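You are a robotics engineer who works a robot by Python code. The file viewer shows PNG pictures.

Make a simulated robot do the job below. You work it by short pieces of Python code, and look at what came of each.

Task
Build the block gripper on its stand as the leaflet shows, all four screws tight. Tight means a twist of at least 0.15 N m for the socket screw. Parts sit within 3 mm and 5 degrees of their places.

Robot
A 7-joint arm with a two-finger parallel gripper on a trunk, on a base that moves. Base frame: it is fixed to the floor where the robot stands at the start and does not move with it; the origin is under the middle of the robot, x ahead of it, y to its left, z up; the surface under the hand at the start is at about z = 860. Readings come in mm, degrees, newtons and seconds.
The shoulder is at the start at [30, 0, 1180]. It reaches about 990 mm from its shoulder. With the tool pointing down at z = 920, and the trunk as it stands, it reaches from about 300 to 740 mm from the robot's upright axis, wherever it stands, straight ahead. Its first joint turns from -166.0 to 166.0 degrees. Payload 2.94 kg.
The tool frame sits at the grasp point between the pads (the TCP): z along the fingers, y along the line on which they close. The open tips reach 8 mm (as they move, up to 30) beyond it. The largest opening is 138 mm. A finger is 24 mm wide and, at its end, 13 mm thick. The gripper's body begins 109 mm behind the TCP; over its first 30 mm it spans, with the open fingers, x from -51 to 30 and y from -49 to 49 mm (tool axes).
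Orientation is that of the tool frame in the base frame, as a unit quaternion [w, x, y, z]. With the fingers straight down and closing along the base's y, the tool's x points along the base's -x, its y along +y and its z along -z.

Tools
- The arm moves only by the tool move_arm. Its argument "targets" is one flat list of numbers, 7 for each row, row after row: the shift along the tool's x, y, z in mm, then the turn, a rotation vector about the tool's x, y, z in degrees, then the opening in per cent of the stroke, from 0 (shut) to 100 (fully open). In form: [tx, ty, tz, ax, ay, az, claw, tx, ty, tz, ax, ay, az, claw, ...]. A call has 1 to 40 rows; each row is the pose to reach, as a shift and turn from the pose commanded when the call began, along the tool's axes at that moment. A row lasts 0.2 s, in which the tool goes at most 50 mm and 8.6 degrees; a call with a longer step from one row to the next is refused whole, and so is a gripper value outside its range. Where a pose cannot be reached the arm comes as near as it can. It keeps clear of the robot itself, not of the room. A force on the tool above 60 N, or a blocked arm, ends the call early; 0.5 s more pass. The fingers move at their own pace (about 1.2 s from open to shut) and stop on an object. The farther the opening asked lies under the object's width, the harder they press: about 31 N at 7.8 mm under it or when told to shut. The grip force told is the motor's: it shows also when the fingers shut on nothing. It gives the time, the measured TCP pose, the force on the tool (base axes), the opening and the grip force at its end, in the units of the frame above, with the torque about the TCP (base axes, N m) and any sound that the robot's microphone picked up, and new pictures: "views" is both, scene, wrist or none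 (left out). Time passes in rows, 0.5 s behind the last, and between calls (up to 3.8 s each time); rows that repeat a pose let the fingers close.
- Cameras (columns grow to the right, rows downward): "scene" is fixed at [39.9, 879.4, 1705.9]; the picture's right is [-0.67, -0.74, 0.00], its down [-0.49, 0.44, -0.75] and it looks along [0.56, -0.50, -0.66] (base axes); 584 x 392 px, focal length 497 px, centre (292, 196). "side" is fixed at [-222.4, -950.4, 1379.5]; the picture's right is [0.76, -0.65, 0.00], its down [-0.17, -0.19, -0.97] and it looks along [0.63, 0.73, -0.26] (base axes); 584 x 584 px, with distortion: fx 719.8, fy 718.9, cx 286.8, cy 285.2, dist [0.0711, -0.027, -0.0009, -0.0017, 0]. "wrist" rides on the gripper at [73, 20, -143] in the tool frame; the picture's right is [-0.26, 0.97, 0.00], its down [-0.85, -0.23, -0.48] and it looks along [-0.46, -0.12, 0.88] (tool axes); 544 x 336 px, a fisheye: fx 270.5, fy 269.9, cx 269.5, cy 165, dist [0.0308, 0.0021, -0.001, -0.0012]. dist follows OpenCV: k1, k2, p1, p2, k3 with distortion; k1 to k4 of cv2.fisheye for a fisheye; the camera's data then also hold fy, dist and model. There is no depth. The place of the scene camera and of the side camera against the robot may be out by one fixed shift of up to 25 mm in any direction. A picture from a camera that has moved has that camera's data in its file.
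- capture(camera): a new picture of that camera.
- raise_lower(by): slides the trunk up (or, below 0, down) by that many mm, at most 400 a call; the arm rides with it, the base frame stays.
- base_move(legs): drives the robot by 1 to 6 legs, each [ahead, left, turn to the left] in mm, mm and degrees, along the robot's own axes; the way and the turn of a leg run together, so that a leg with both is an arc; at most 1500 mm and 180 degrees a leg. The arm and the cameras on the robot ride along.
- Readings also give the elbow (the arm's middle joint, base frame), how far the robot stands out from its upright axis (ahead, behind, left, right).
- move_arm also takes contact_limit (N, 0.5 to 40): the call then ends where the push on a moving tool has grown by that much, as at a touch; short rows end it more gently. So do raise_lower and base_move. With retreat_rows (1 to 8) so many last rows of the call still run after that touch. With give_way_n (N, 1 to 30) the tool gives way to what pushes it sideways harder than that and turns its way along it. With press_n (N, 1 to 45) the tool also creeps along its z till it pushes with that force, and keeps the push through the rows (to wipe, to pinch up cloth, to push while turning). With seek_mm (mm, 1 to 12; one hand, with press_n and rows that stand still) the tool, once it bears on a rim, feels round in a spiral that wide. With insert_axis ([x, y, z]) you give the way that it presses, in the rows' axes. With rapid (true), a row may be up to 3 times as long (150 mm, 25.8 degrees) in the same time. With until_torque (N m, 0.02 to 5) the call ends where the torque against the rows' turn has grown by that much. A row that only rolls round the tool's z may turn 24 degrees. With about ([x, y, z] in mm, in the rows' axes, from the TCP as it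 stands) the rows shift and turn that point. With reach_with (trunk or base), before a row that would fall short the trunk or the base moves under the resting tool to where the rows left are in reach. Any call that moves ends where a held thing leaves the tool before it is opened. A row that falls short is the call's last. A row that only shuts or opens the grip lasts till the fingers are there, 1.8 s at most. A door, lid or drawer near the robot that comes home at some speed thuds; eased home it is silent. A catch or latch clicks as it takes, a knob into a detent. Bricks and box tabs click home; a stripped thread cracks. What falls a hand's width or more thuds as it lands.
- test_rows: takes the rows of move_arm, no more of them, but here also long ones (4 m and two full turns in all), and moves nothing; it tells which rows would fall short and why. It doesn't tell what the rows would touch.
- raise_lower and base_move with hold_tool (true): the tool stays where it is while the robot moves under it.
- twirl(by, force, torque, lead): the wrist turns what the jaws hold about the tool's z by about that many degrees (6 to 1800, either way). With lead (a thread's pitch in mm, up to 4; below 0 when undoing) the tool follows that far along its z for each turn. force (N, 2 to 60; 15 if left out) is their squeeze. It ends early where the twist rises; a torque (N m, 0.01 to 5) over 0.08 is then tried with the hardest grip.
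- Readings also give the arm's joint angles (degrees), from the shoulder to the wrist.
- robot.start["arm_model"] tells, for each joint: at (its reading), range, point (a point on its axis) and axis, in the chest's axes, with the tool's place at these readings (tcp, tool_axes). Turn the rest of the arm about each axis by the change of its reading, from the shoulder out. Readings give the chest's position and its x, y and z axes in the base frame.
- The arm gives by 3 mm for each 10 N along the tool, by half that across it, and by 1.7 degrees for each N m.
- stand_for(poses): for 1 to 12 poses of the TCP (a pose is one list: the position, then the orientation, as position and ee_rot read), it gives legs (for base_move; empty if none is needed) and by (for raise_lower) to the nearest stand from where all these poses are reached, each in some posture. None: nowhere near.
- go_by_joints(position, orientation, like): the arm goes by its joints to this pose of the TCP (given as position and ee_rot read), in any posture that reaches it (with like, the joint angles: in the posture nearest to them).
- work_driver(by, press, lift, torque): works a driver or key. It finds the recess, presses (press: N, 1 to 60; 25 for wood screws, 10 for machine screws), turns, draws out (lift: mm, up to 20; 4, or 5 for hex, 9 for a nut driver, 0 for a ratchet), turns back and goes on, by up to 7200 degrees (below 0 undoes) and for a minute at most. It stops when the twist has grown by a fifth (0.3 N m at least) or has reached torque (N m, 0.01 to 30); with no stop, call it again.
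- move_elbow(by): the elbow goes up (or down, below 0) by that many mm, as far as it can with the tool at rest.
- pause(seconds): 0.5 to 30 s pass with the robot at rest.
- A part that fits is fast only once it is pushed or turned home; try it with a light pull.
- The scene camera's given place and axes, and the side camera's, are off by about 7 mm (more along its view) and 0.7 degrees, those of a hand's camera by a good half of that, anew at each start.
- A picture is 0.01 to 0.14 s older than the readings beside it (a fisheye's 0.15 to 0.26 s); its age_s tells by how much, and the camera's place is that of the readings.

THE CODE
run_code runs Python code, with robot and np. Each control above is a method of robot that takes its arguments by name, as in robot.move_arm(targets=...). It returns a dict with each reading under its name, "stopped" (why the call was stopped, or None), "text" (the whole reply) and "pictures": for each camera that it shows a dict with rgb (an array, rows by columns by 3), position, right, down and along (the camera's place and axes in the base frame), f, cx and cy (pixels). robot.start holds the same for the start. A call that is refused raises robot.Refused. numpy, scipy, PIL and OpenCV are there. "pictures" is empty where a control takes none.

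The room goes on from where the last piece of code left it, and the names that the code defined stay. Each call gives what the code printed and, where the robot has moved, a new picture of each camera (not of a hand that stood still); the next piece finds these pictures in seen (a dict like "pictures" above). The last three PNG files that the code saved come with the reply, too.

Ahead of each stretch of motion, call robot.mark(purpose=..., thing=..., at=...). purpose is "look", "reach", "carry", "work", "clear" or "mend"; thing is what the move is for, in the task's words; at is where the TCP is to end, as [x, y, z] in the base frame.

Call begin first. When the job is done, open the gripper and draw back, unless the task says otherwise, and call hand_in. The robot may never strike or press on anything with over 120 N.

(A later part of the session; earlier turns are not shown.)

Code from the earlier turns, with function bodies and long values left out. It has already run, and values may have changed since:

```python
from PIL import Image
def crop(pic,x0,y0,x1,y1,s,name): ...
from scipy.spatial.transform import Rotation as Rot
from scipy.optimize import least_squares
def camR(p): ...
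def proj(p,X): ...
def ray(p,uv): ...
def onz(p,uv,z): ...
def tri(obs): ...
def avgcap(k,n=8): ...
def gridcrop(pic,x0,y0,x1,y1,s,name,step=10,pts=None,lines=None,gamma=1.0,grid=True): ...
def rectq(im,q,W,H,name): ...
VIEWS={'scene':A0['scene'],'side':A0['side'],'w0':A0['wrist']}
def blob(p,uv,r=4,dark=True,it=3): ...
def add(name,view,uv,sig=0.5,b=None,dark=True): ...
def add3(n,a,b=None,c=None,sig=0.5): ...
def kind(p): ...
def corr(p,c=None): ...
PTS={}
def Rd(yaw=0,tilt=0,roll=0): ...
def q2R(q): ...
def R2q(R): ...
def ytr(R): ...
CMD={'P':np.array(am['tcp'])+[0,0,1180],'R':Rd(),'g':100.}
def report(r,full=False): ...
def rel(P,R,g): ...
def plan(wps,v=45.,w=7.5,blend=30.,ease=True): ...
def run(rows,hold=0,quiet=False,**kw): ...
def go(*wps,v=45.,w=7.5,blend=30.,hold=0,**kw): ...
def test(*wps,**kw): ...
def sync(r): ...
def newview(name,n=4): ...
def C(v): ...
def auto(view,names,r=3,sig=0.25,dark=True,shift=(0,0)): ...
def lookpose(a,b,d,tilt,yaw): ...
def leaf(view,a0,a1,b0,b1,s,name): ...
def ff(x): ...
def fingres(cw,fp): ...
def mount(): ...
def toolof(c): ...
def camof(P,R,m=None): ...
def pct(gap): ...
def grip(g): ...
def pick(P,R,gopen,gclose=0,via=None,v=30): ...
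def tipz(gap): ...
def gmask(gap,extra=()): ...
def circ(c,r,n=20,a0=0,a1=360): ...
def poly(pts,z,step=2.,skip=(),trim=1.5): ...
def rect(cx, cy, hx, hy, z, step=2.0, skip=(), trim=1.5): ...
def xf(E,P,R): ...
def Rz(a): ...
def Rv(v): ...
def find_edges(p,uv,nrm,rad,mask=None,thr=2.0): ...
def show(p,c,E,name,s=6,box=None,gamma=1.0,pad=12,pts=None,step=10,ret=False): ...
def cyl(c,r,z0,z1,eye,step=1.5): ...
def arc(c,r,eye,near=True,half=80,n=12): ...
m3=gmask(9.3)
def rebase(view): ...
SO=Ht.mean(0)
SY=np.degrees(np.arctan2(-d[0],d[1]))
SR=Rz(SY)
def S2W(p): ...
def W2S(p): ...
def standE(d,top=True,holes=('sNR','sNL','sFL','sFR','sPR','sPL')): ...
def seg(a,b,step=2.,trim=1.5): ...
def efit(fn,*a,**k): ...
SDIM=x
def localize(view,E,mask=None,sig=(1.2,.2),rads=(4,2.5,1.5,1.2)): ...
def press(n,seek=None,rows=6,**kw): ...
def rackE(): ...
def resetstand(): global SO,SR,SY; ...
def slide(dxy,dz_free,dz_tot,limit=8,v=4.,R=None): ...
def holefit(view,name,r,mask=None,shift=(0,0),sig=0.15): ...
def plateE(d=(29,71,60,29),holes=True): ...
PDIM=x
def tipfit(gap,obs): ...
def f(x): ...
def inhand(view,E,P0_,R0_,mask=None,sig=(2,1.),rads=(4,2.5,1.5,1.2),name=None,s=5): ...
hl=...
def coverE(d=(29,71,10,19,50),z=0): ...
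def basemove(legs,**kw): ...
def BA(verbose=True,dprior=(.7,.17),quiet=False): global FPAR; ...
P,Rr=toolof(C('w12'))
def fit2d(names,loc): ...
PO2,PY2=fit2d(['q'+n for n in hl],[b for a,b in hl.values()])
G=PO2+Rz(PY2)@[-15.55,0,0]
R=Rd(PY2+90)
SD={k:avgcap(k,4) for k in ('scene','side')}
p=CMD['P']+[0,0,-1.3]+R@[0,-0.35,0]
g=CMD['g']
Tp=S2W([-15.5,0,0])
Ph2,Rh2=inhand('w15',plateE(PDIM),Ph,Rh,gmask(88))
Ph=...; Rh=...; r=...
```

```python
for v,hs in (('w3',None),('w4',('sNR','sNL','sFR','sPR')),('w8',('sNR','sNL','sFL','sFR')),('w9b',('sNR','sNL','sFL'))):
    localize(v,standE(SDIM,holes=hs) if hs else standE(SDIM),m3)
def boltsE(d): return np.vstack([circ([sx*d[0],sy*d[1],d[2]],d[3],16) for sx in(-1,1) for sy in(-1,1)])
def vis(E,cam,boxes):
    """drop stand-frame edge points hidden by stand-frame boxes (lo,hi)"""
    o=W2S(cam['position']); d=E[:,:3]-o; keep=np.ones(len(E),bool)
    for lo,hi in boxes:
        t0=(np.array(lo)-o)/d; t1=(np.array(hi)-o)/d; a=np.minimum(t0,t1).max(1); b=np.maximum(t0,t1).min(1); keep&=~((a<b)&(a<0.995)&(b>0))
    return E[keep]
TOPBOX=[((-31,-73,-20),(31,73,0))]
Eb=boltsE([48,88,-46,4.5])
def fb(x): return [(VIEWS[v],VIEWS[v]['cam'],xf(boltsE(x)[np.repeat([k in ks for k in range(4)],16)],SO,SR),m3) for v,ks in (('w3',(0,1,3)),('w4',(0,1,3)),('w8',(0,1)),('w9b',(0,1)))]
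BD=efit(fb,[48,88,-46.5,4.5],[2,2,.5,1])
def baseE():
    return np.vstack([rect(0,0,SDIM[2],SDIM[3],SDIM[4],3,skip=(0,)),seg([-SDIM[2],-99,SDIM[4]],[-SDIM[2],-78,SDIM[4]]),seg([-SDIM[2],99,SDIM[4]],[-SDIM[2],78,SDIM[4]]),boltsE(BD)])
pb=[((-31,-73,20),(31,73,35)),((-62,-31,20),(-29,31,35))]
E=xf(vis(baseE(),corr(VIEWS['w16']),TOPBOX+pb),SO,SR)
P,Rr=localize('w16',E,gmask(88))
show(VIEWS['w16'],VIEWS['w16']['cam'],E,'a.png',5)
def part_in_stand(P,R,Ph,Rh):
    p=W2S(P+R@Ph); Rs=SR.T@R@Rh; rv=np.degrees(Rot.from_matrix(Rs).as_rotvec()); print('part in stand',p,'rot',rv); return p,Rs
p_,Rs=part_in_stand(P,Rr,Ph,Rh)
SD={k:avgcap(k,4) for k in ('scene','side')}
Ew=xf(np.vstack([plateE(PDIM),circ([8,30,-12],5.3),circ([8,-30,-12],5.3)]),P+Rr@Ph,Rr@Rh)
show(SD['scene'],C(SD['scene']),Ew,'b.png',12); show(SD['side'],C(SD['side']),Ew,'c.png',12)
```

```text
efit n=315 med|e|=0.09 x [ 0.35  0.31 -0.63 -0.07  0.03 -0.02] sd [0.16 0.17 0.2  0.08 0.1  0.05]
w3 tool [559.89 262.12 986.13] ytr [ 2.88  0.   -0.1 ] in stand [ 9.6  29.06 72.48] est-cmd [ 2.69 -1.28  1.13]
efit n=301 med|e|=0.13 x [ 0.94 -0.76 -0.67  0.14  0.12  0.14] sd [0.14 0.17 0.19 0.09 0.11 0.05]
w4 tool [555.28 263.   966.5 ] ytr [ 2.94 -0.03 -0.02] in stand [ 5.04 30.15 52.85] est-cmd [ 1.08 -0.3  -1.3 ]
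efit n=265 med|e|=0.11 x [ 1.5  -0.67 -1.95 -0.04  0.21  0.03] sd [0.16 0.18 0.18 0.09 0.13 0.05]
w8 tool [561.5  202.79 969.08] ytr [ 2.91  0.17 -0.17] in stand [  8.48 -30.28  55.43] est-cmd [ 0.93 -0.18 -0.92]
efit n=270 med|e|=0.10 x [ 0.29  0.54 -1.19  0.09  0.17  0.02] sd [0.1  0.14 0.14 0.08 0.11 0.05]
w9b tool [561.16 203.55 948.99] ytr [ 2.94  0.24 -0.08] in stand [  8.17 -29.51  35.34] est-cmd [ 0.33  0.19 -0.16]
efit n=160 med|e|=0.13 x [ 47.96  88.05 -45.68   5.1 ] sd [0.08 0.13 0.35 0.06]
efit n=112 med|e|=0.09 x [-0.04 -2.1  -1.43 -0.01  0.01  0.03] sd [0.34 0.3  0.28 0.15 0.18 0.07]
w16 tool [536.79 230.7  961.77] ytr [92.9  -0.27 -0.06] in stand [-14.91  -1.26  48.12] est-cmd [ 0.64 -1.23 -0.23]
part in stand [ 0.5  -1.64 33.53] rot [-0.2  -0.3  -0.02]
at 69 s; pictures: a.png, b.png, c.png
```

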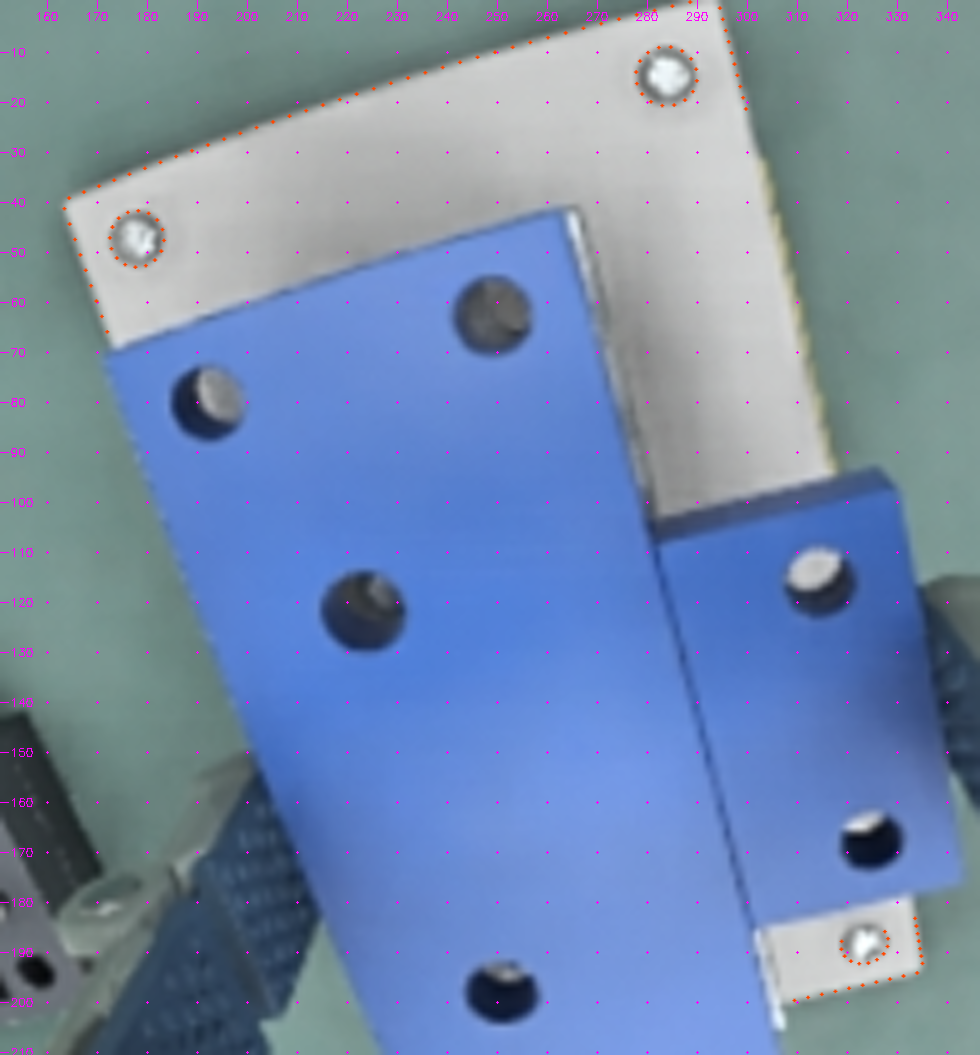

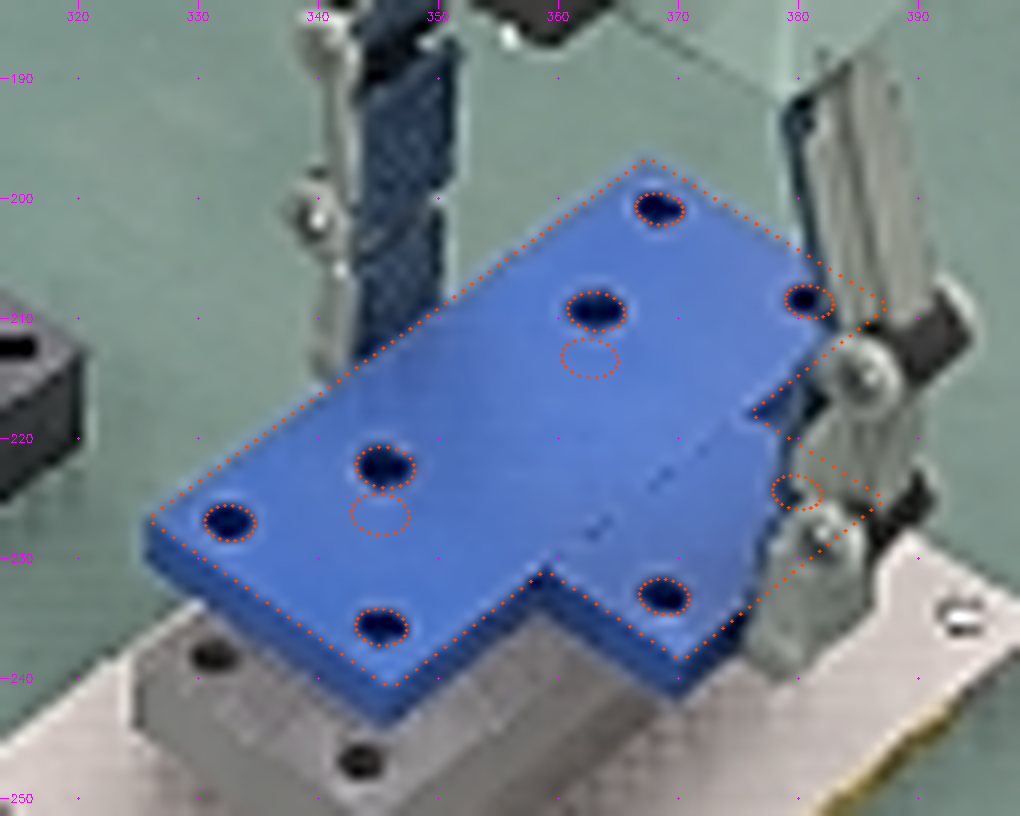

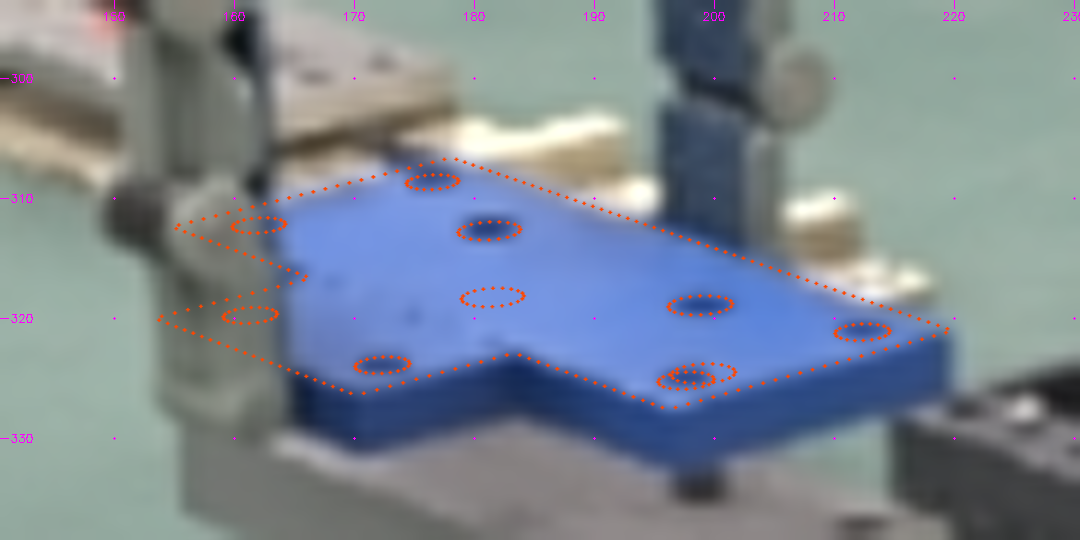

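```python
d=SR@[-0.5,1.6,0]
r=slide(d[:2],5,25,limit=8)
newview('w17',3)
Ph,Rh=inhand('w17',plateE(PDIM),Ph,Rh,gmask(88))
E=xf(vis(baseE(),corr(VIEWS['w17']),TOPBOX+[((-31,-73,0),(31,73,14)),((-62,-31,0),(-29,31,14))]),SO,SR)
P,Rr=localize('w17',E,gmask(88)); p_,Rs=part_in_stand(P,Rr,Ph,Rh)
```

```text
t 71.4 stop stopped in row 8: the force on the tool changed by as much as was asked; the commanded pose now lies on the row's line, as far along as the tool got P [536.6 234.4 941.3] ytr [93.   -0.17 -0.16] P-cmd [0. 0. 0.] F [-0.1, 0.0, -1.6] T [0.02, 0.02, -0.04] gap 89.4 gf 14.6 
   q [-3.0, 18.7, 3.4, 134.5, -2.9, 26.7, -84.5] trunk [-401.0, 53.0] {"joints allow a turn about the tool's z of": [320.0, -150.0], 'stopped in row 8': "the force on the tool changed by as much as was asked; the commanded pose now lies on the row's line, as far along as the tool got"}
   TEXT: []
efit n=303 med|e|=0.19 x [-0.43 -0.14  0.67  0.05 -0.32 -0.01] sd [0.11 0.07 0.19 0.25 0.14 0.07]
efit n=153 med|e|=0.10 x [-0.13 -0.68 -0.29 -0.02  0.08  0.06] sd [0.37 0.23 0.22 0.14 0.24 0.05]
w17 tool [536.72 232.16 940.17] ytr [92.9  -0.29  0.07] in stand [-14.92   0.2   26.52] est-cmd [ 0.12 -2.24 -1.13]
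part in stand [ 0.59  0.24 11.22] rot [ 0.09 -0.22 -0.  ]
at 71 s; pictures: scene, wrist, side
```

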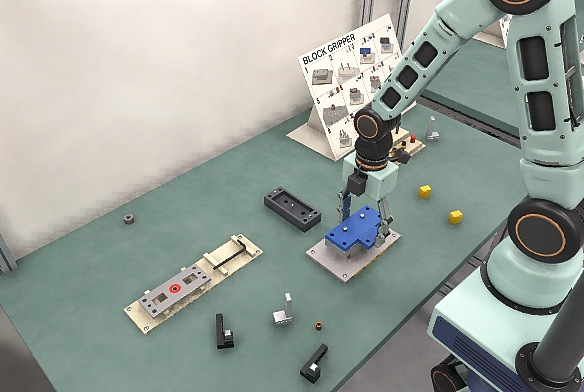

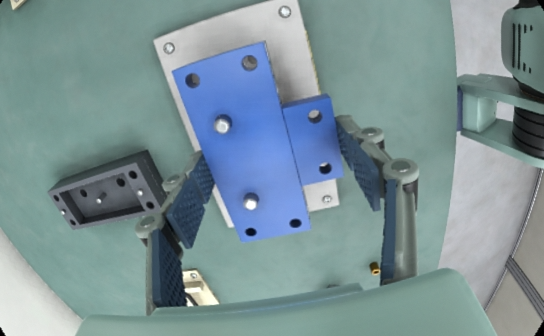

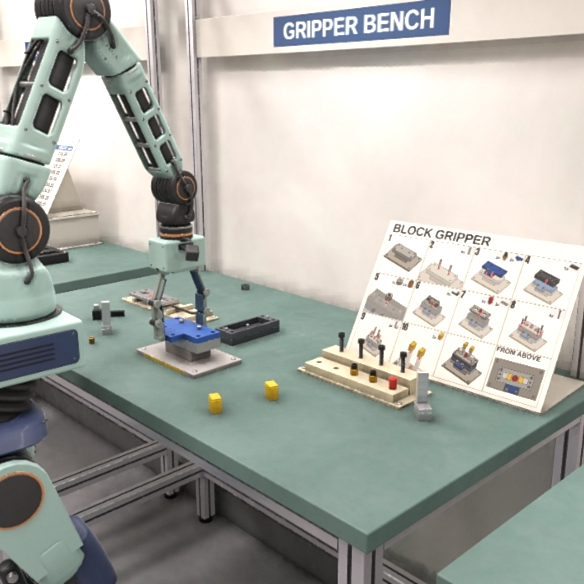

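```python
def fitE(c,eye,rc=6,hc=9,rh=8.1,yaw=2.6,hh=10):
    z0=c[2]; hx=[(c[0]+rh*np.cos(np.radians(yaw+60*k)),c[1]+rh*np.sin(np.radians(yaw+60*k))) for k in range(6)]
    return np.vstack([circ(c,rc,24),poly(hx,z0-hc,1,trim=0),poly(hx,z0-hc-hh,1,trim=0)])
c=C('w6'); show(VIEWS['w6'],c,np.vstack([fitE(PTS[n],c['position'],yaw=32.6) for n in('fit1','fit2')]),'a.png',14,gamma=.7,step=5)
gridcrop(VIEWS['w6'],150,125,240,180,14,'b.png',gamma=.7,grid=False)
o=np.hstack([leaf('wL1',350,385,15,32,30,None),leaf('wL1',240,275,30,47,30,None)]); o2=np.hstack([leaf('wL1',250,320,250,278,15,None),leaf('wL2',250,320,250,278,15,None)]); Image.fromarray(o).save('c.png')
```

```text
at 71 s; pictures: a.png, b.png
```

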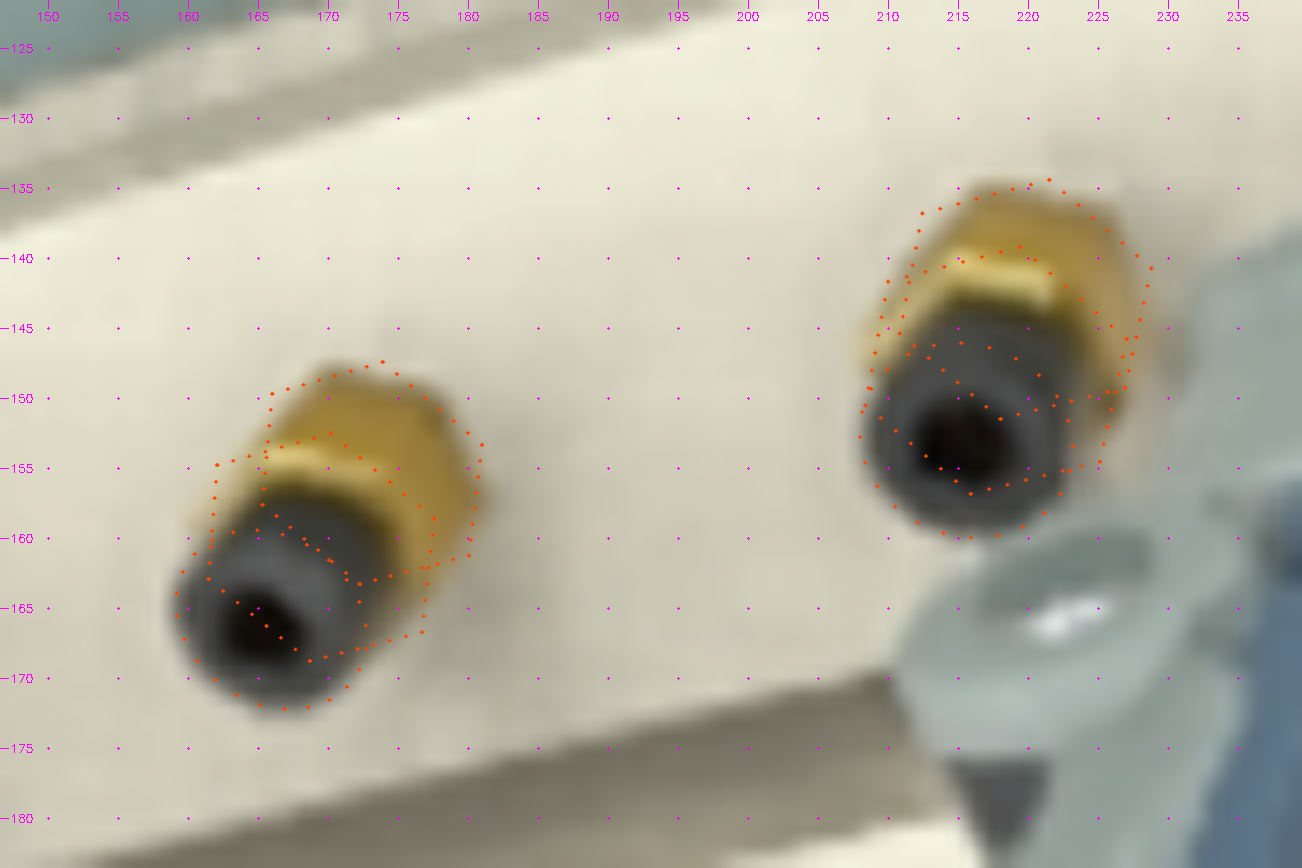

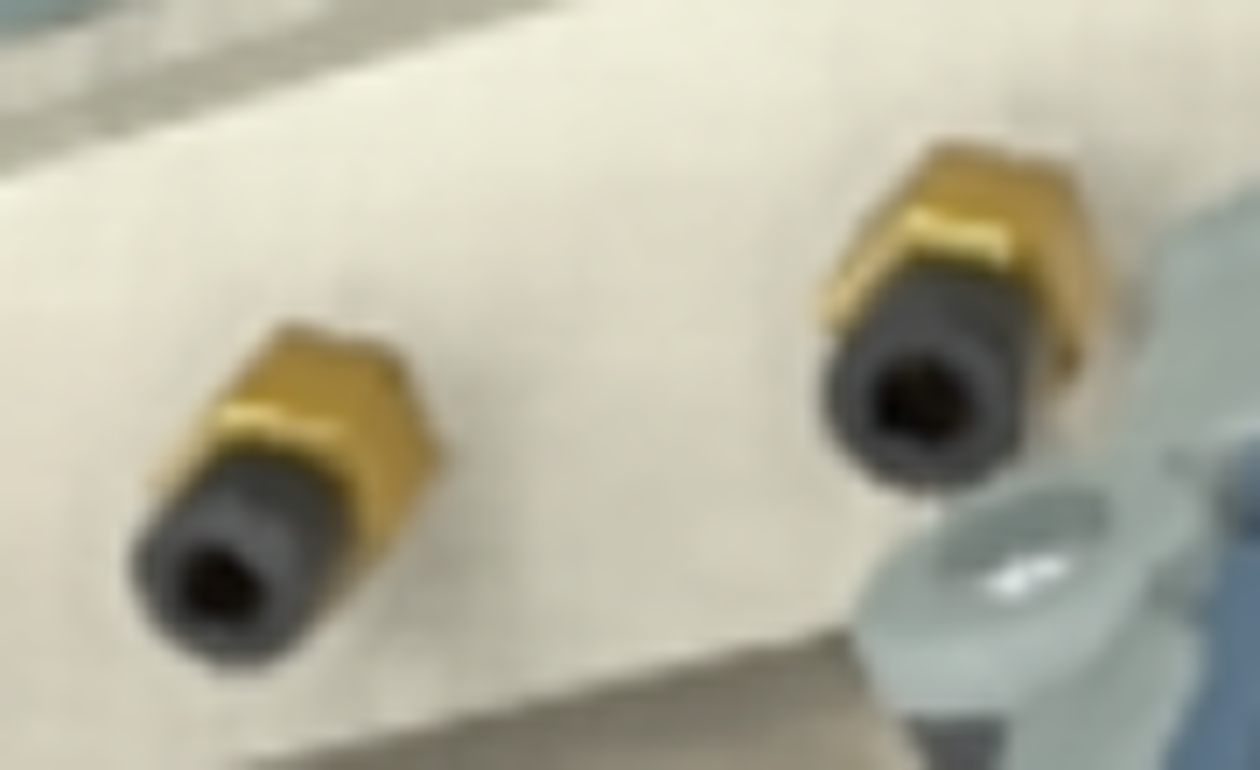

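```python
RO=np.array([*(PTS['pin2'][:2]+(SR@[0,45,0])[:2]),879.2])
def rackE(d,holes=(0,1)):
    # d: base near x, base left y, base right y, base z, step near x, step left y, step right y, upper near x, upper far x, upper z, base far x
    E=[seg([d[0],d[1],d[3]],[d[0],d[2],d[3]],3),seg([d[0],d[1],d[3]],[d[10],d[1],d[3]],3),seg([d[0],d[2],d[3]],[d[0]+15,d[2],d[3]],3),
       seg([d[4],d[5],0],[d[4],d[6],0],3),seg([d[4],d[5],0],[20,d[5],0],3),seg([d[4],d[6],0],[15,d[6],0],3),
       seg([d[7],d[5],d[9]],[d[7],d[6],d[9]],3),seg([d[7],d[5],d[9]],[d[8],d[5],d[9]],3),seg([d[7],d[6],d[9]],[d[8],d[6],d[9]],3),seg([d[8],d[5],d[9]],[d[8],d[6],d[9]],3)]
    E+=[circ([d[11],d[12]-45*k,0],5.6) for k in holes]
    return xf(np.vstack(E),RO,SR)
print({n:((PTS[n]-RO)@SR).round(1) for n in ('rkNL','rkNR','rkFL','rkTNL','rkTNR','rkUNL','rkUFL','rkUNR','fit1','fit2','knob','scr1','scr2','scr3','scr4')})
RD=efit(lambda x:[(VIEWS['w2'],C('w2'),rackE(x,()),gmask(28)),(VIEWS['w6'],C('w6'),rackE(x,(0,)),gmask(25)),(VIEWS['w3'],C('w3'),rackE(x,()),m3),(VIEWS['w1'],C('w1'),rackE(x,()),gmask(138))],[-26,35,-216,-17,-22,18,-198,26,66,14,70,0,0],[2]*13,rads=(2.5,1.5,1.2))
show(VIEWS['w6'],C('w6'),rackE(RD,(0,)),'a.png',4)
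CMD['P']=P.copy(); CMD['R']=Rr.copy()
robot.mark(purpose='clear',thing='blue plate',at=list(P+[0,0,40]))
run([grip(pct(100))]*2,quiet=True)
f1=PTS['fit1']; R=Rd(SY)
robot.mark(purpose='reach',thing='first fitting',at=[f1[0],f1[1],910])
go((CMD['P']+[0,0,45],None,pct(100)),([f1[0]-25,f1[1]+50,985],Rd(SY+10),pct(26)),([f1[0],f1[1],950],R,pct(26)),([f1[0],f1[1],925],R,pct(26)),([f1[0],f1[1],911],R,pct(26)),hold=2)
newview('w18',4); P,Rr=localize('w18',rackE(RD),gmask(26)); print('fit in tool',Rr.T@(f1-P))
show(VIEWS['w18'],VIEWS['w18']['cam'],np.vstack([rackE(RD),fitE(f1,None)]),'b.png',4)
```

```text
{'rkNL': array([-26. ,  35.3, -17. ]), 'rkNR': array([ -25.6, -216.5,  -17. ]), 'rkFL': array([ 69.6,  35.3, -15.4]), 'rkTNL': array([-21.7,  17.7,  -0. ]), 'rkTNR': array([ -20.6, -197.9,   -0.9]), 'rkUNL': array([25.9, 17.4, 13.7]), 'rkUFL': array([66.1, 18.5, 14. ]), 'rkUNR': array([  26.7, -198.7,   12.9]), 'fit1': array([  0. , -90.2,  19.9]), 'fit2': array([   0. , -135. ,   19.9]), 'knob': array([  -0. , -180.5,   19.2]), 'scr1': array([ 47.4, -14.6,  50.7]), 'scr2': array([ 46.9, -64.9,  50.7]), 'scr3': array([  47. , -115.4,   50.7]), 'scr4': array([  47.6, -165.7,   50.7])}
efit n=1303 med|e|=0.16 x [ -26.22   35.12 -216.17  -16.63  -22.04   18.03 -199.56   26.45   67.06   13.05   70.     -0.05    0.04] sd [0.09 0.1  0.53 0.23 0.05 0.12 0.38 0.17 0.25 0.29 2.   0.24 0.21]
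t 75.8 stop None P [702.2 -90.4 912. ] ytr [ 2.41  0.23 -0.  ] P-cmd [-2.91  0.97  1.  ] F [-1.1, 1.5, 6.5] T [-0.02, 0.07, 0.01] gap 24.8 gf 0.1 
   q [18.6, 50.6, -17.5, 82.3, 18.0, 49.8, -44.5] trunk [-401.0, 53.0] {'mean force': [-0.1, 0.56, 4.67], "joints allow a turn about the tool's z of": [240.0, -170.0]}
efit n=332 med|e|=0.14 x [ 1.32 -0.82  0.2  -0.09  0.29 -0.01] sd [0.11 0.23 0.16 0.12 0.18 0.05]
w18 tool [703.1  -91.53 910.42] ytr [ 2.33 -0.05  0.19] in stand [ 136.36 -330.82   -3.23] est-cmd [-2.01 -0.16 -0.58]
fit in tool [-2.03  0.04 11.28]
at 76 s; pictures: scene, wrist, side, a.png, b.png
```

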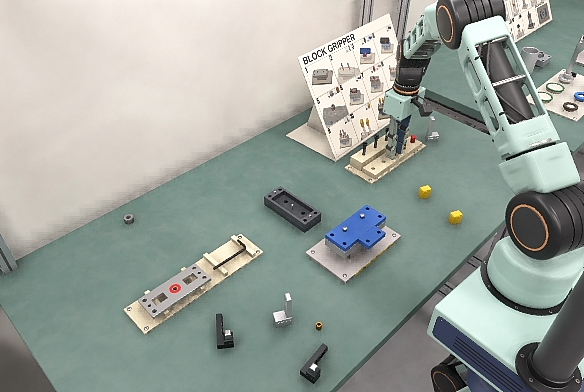

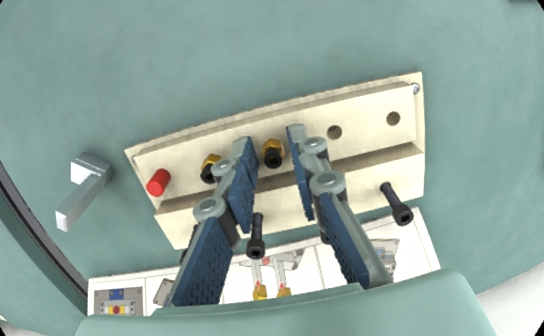

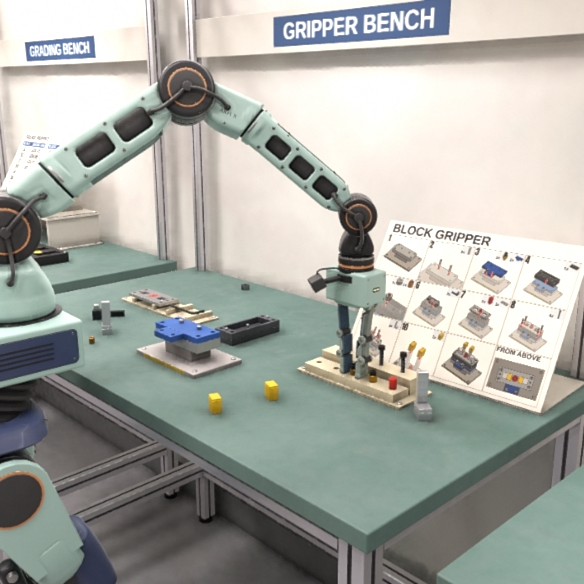

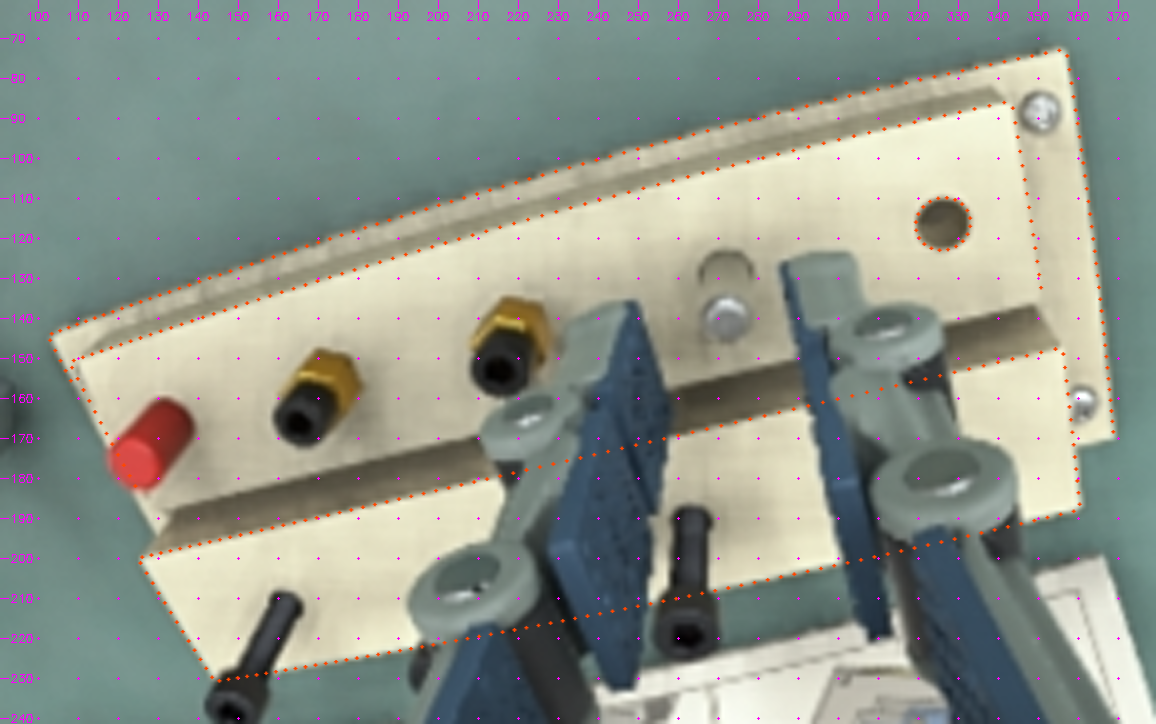

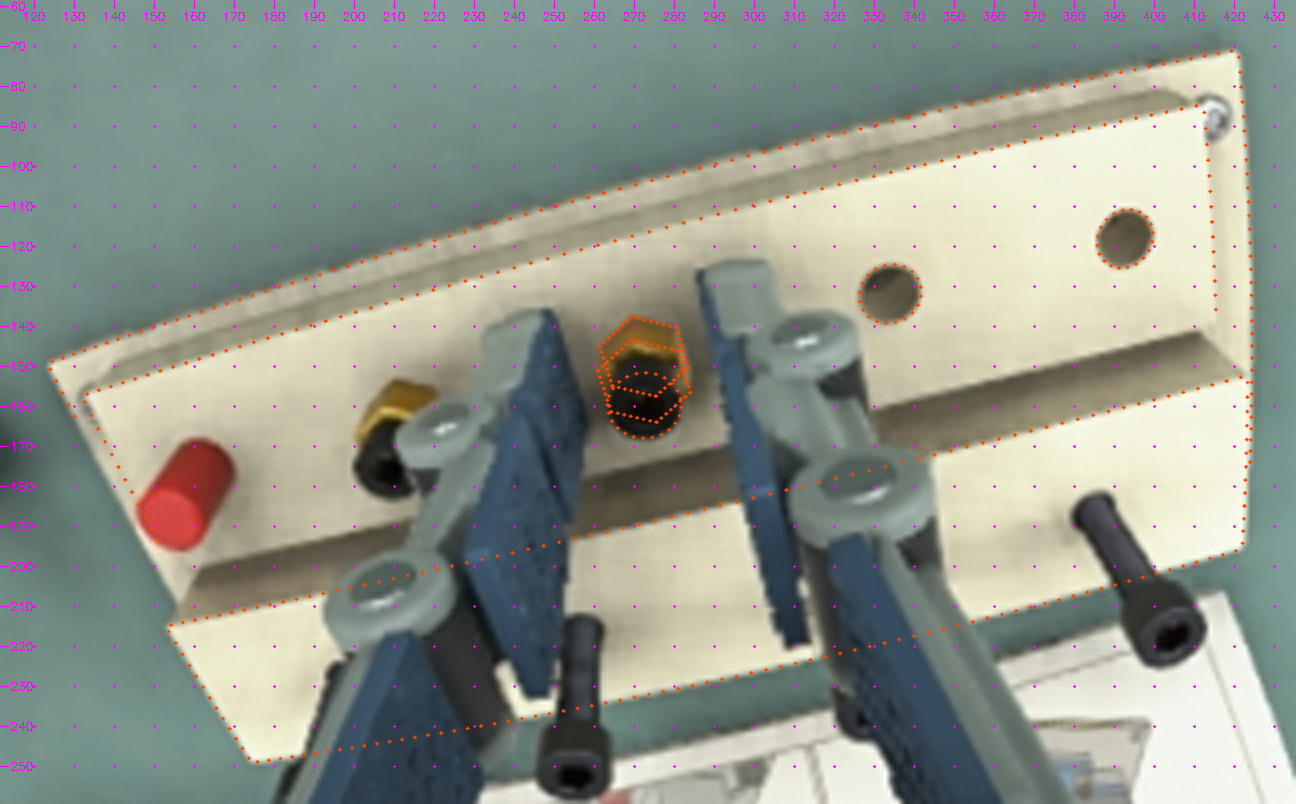

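```python
CMD['P']=P+[0,0,-1.7]; CMD['R']=Rr.copy(); R=Rd(SY)
p=np.array([f1[0],f1[1],911.8])
r=run([(p,R,pct(26))]*2+[(p,R,pct(18))]+[(p,R,pct(8.5))]*3)
newview('w19',4); P,Rr=localize('w19',rackE(RD),gmask(14)); print('fit in tool',Rr.T@(f1-P))
gridcrop(VIEWS['w19'],240,115,305,180,14,'a.png',step=5,gamma=.7)
```

```text
t 77.6 stop None P [704.2 -91.6 912.9] ytr [2.98 0.23 0.11] P-cmd [-0.91 -0.23  1.1 ] F [0.1, -0.6, -0.3] T [-0.02, 0.0, -0.01] gap 14.0 gf 20.2 
   q [18.6, 50.5, -17.4, 81.9, 17.8, 50.2, -44.7] trunk [-401.0, 53.0] {'mean force': [0.03, 0.19, 0.12], "joints allow a turn about the tool's z of": [240.0, -170.0]}
efit n=342 med|e|=0.13 x [ 0.79 -0.8  -0.89 -0.03  0.26 -0.  ] sd [0.11 0.19 0.15 0.1  0.18 0.05]
w19 tool [704.79 -92.02 912.31] ytr [ 2.78 -0.06  0.15] in stand [ 138.03 -331.39   -1.34] est-cmd [-0.31 -0.65  0.51]
fit in tool [-0.36  0.6  13.18]
at 78 s; pictures: scene, wrist, side, a.png
```

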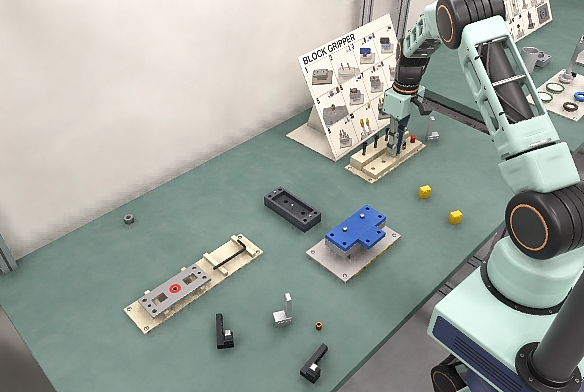

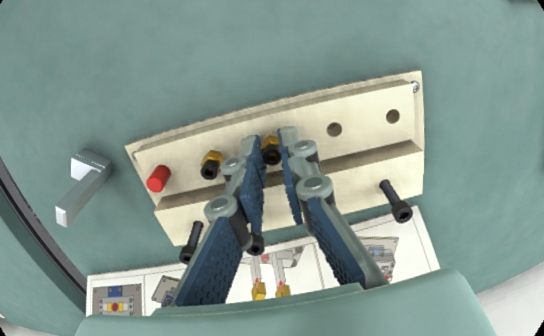

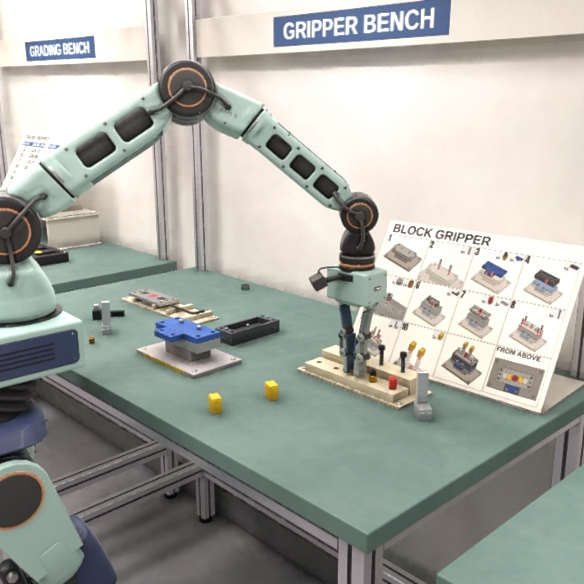

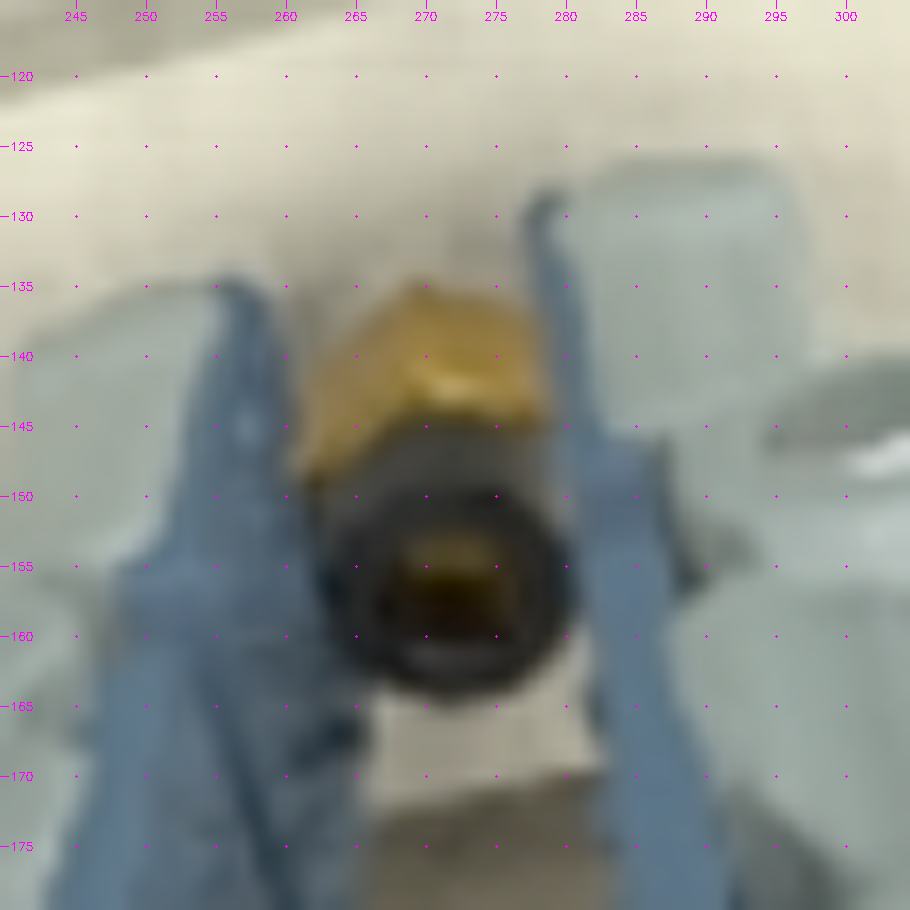

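```python
CMD['P']=P.copy(); g=CMD['g']; h=S2W([-48,19,12])
robot.mark(purpose='carry',thing='first fitting to the plate',at=[h[0],h[1],958])
go((CMD['P']+[0,0,55],R,g),([h[0]+30,h[1]-40,998],R,g),([h[0],h[1],988],R,g),([h[0],h[1],975],R,g),hold=2)
newview('w20',4); SD={k:avgcap(k,4) for k in ('scene','side')}
B_PL=[((-31,-73,-20),(31,73,12)),((-62,-31,0),(-29,31,12))]
cam=corr(VIEWS['w20'])
def plateOn(holes=True):
    E=[poly([(-29,-71),(-29,-29),(-60,-29),(-60,29),(-29,29),(-29,71),(29,71),(29,-71)],0,2.5)]+[circ([x,y,0],4.5) for x in(-18,18) for y in(-61,61)]+[circ([-48,y,0],4.3) for y in holes]
    return np.vstack(E)
Eb=xf(vis(baseE(),cam,B_PL),SO,SR); mk=gmask(14,[[[x,y,z] for x in(-9,9) for y in(-8,8) for z in(12,46)]])
P,Rr=localize('w20',Eb,mk)
x=efit(lambda x:[(VIEWS['w20'],VIEWS['w20']['cam'],xf(xf(plateOn((-19,19)),[x[0],x[1],x[2]],Rz(x[3])),SO,SR),mk)],[0,0,12,0],[1,1,1,1]); PL=x
show(VIEWS['w20'],VIEWS['w20']['cam'],np.vstack([Eb,xf(xf(plateOn((-19,19)),x[:3],Rz(x[3])),SO,SR)]),'a.png',5)
hw=S2W(PL[:3]+Rz(PL[3])@[-48,19,0]); print('hole in tool',Rr.T@(hw-P))
gridcrop(VIEWS['w20'],240,110,305,175,14,'b.png',step=5,gamma=.7)
ax=[P+Rr@np.array([0,0,z]) for z in (32,42,46)]
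gridcrop(SD['side'],135,290,195,345,14,'c.png',step=5,pts=proj(C(SD['side']),ax+[hw]))
```

```text
t 80.5 stop None P [502.1 249.5 975.7] ytr [2.98 0.23 0.22] P-cmd [-0.71  0.08  0.7 ] F [-0.3, 0.3, 0.1] T [0.02, -0.01, 0.01] gap 14.0 gf 19.7 
   q [-22.7, 9.8, -13.7, 139.3, 4.8, 31.0, 1.9] trunk [-401.0, 53.0] {'mean force': [0.08, 0.3, -1.09], "joints allow a turn about the tool's z of": [230.0, -240.0]}
efit n=128 med|e|=0.12 x [ 2.18 -0.5  -1.28 -0.03  0.01 -0.06] sd [0.34 0.46 0.32 0.18 0.18 0.08]
w20 tool [502.24 249.44 974.3 ] ytr [2.77 0.14 0.3 ] in stand [-48.57  19.05  60.65] est-cmd [-0.57  0.02 -0.7 ]
efit n=135 med|e|=0.13 x [ 0.62 -0.05 11.37  0.04] sd [0.15 0.1  0.26 0.12]
hole in tool [-1.05 -0.4  49.28]
at 81 s; pictures: scene, wrist, side, a.png, b.png, c.png
```

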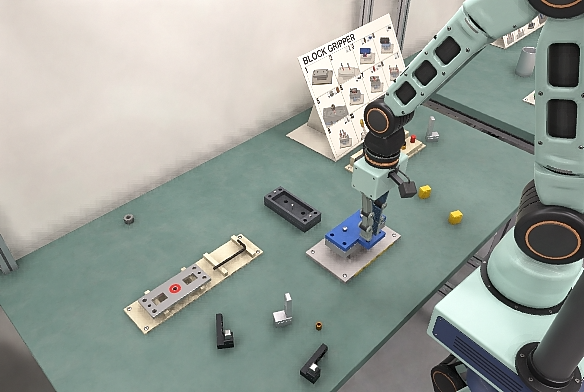

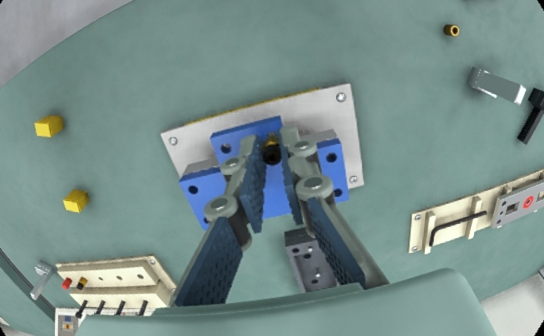

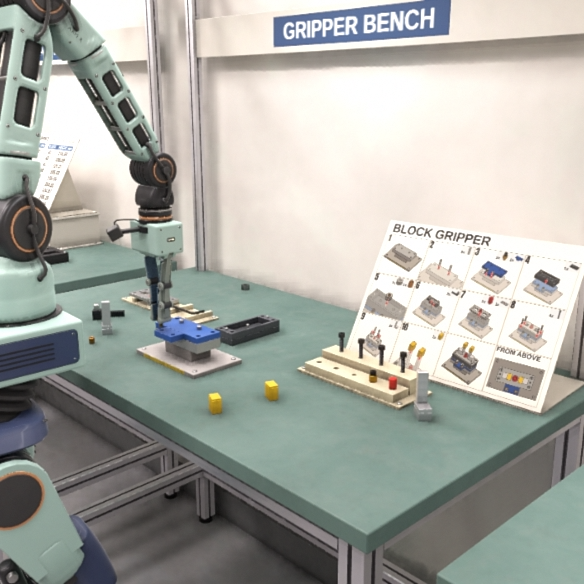

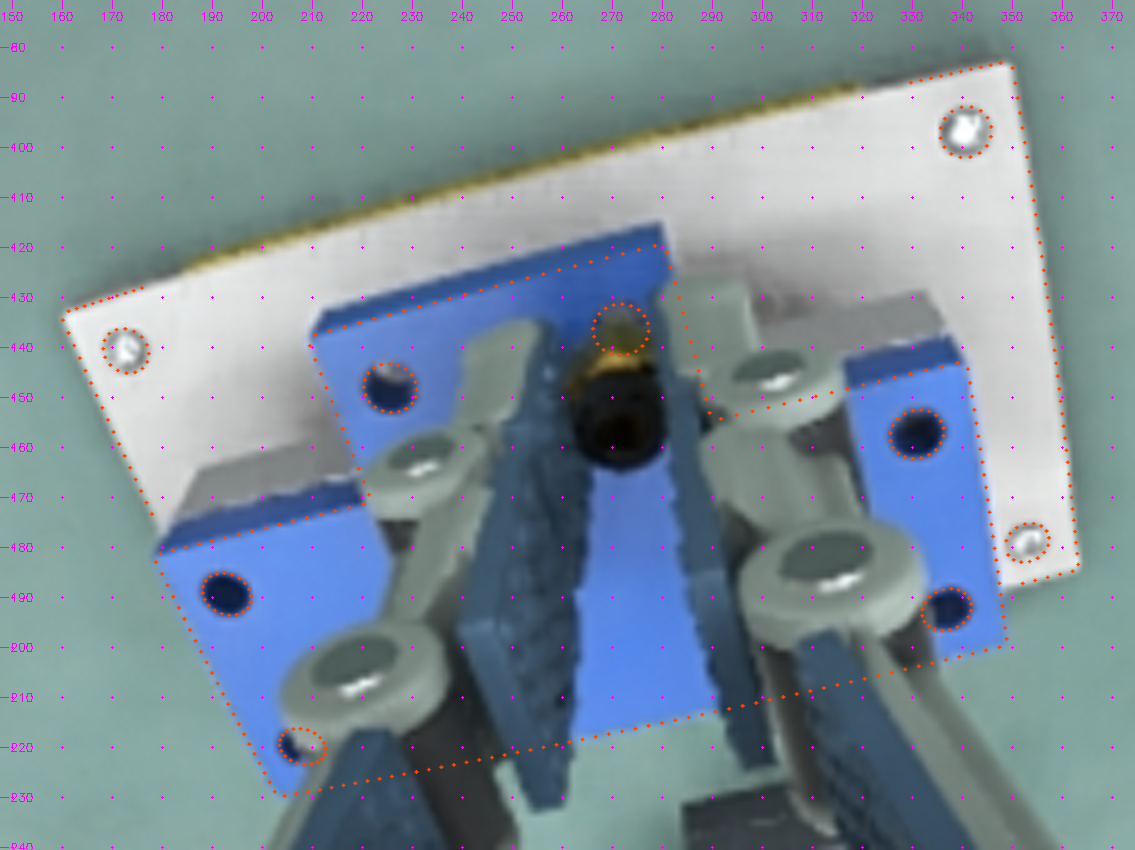

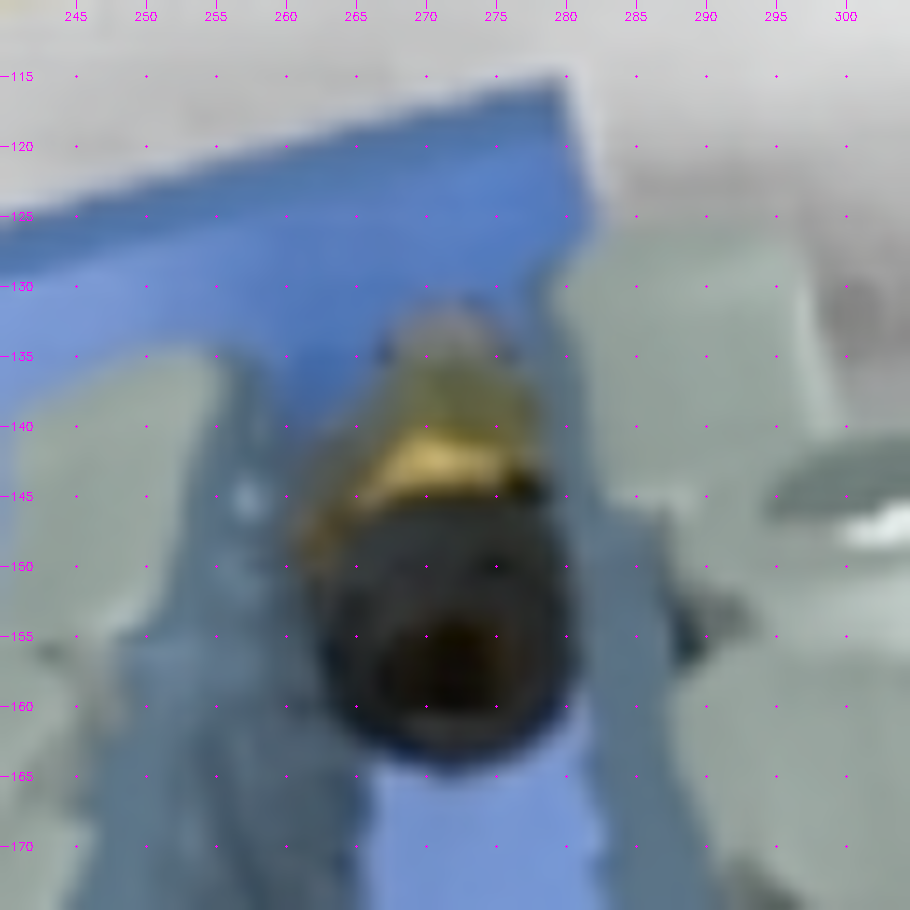

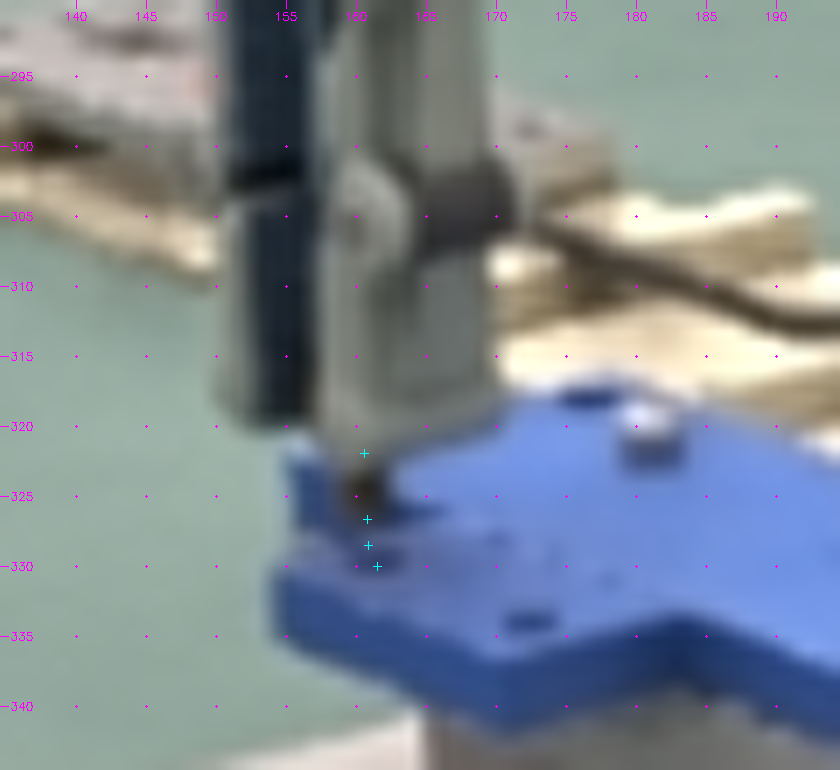

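```python
CMD['P']=P.copy()
robot.mark(purpose='work',thing='push first fitting home',at=[h[0],h[1],957])
r=slide((0.4,-0.35),6,21,limit=8)
newview('w21',3)
def asmE(cam,extra=(),boxes=B_PL,holes=(-19,)):
    return xf(np.vstack([vis(baseE(),cam,boxes),xf(plateOn(holes),PL[:3],Rz(PL[3]))]+list(extra)),SO,SR)
P,Rr=localize('w21',asmE(corr(VIEWS['w21'])),mk); print('hole in tool',Rr.T@(hw-P))
```

```text
t 82.6 stop stopped in row 7: the force on the tool changed by as much as was asked; the commanded pose now lies on the row's line, as far along as the tool got P [502.5 250.2 958.5] ytr [ 2.86 -0.11  0.23] P-cmd [0. 0. 0.] F [-1.0, 0.4, 0.8] T [-0.02, 0.11, -0.01] gap 14.0 gf 20.2 
   q [-21.9, 13.0, -12.9, 139.4, 6.4, 28.1, 0.4] trunk [-401.0, 53.0] {"joints allow a turn about the tool's z of": [230.0, -240.0], 'heard': 'snap', 'stopped in row 7': "the force on the tool changed by as much as was asked; the commanded pose now lies on the row's line, as far along as the tool got"}
   TEXT: []
efit n=235 med|e|=0.17 x [ 0.19 -1.86 -0.3   0.45  0.08  0.17] sd [0.18 0.21 0.2  0.11 0.14 0.08]
w21 tool [503.14 249.09 957.67] ytr [ 2.95 -0.11  0.65] in stand [-47.68  18.65  44.02] est-cmd [ 0.64 -1.11 -0.83]
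hole in tool [-0.35 -0.11 32.64]
at 83 s; pictures: scene, wrist, side
```

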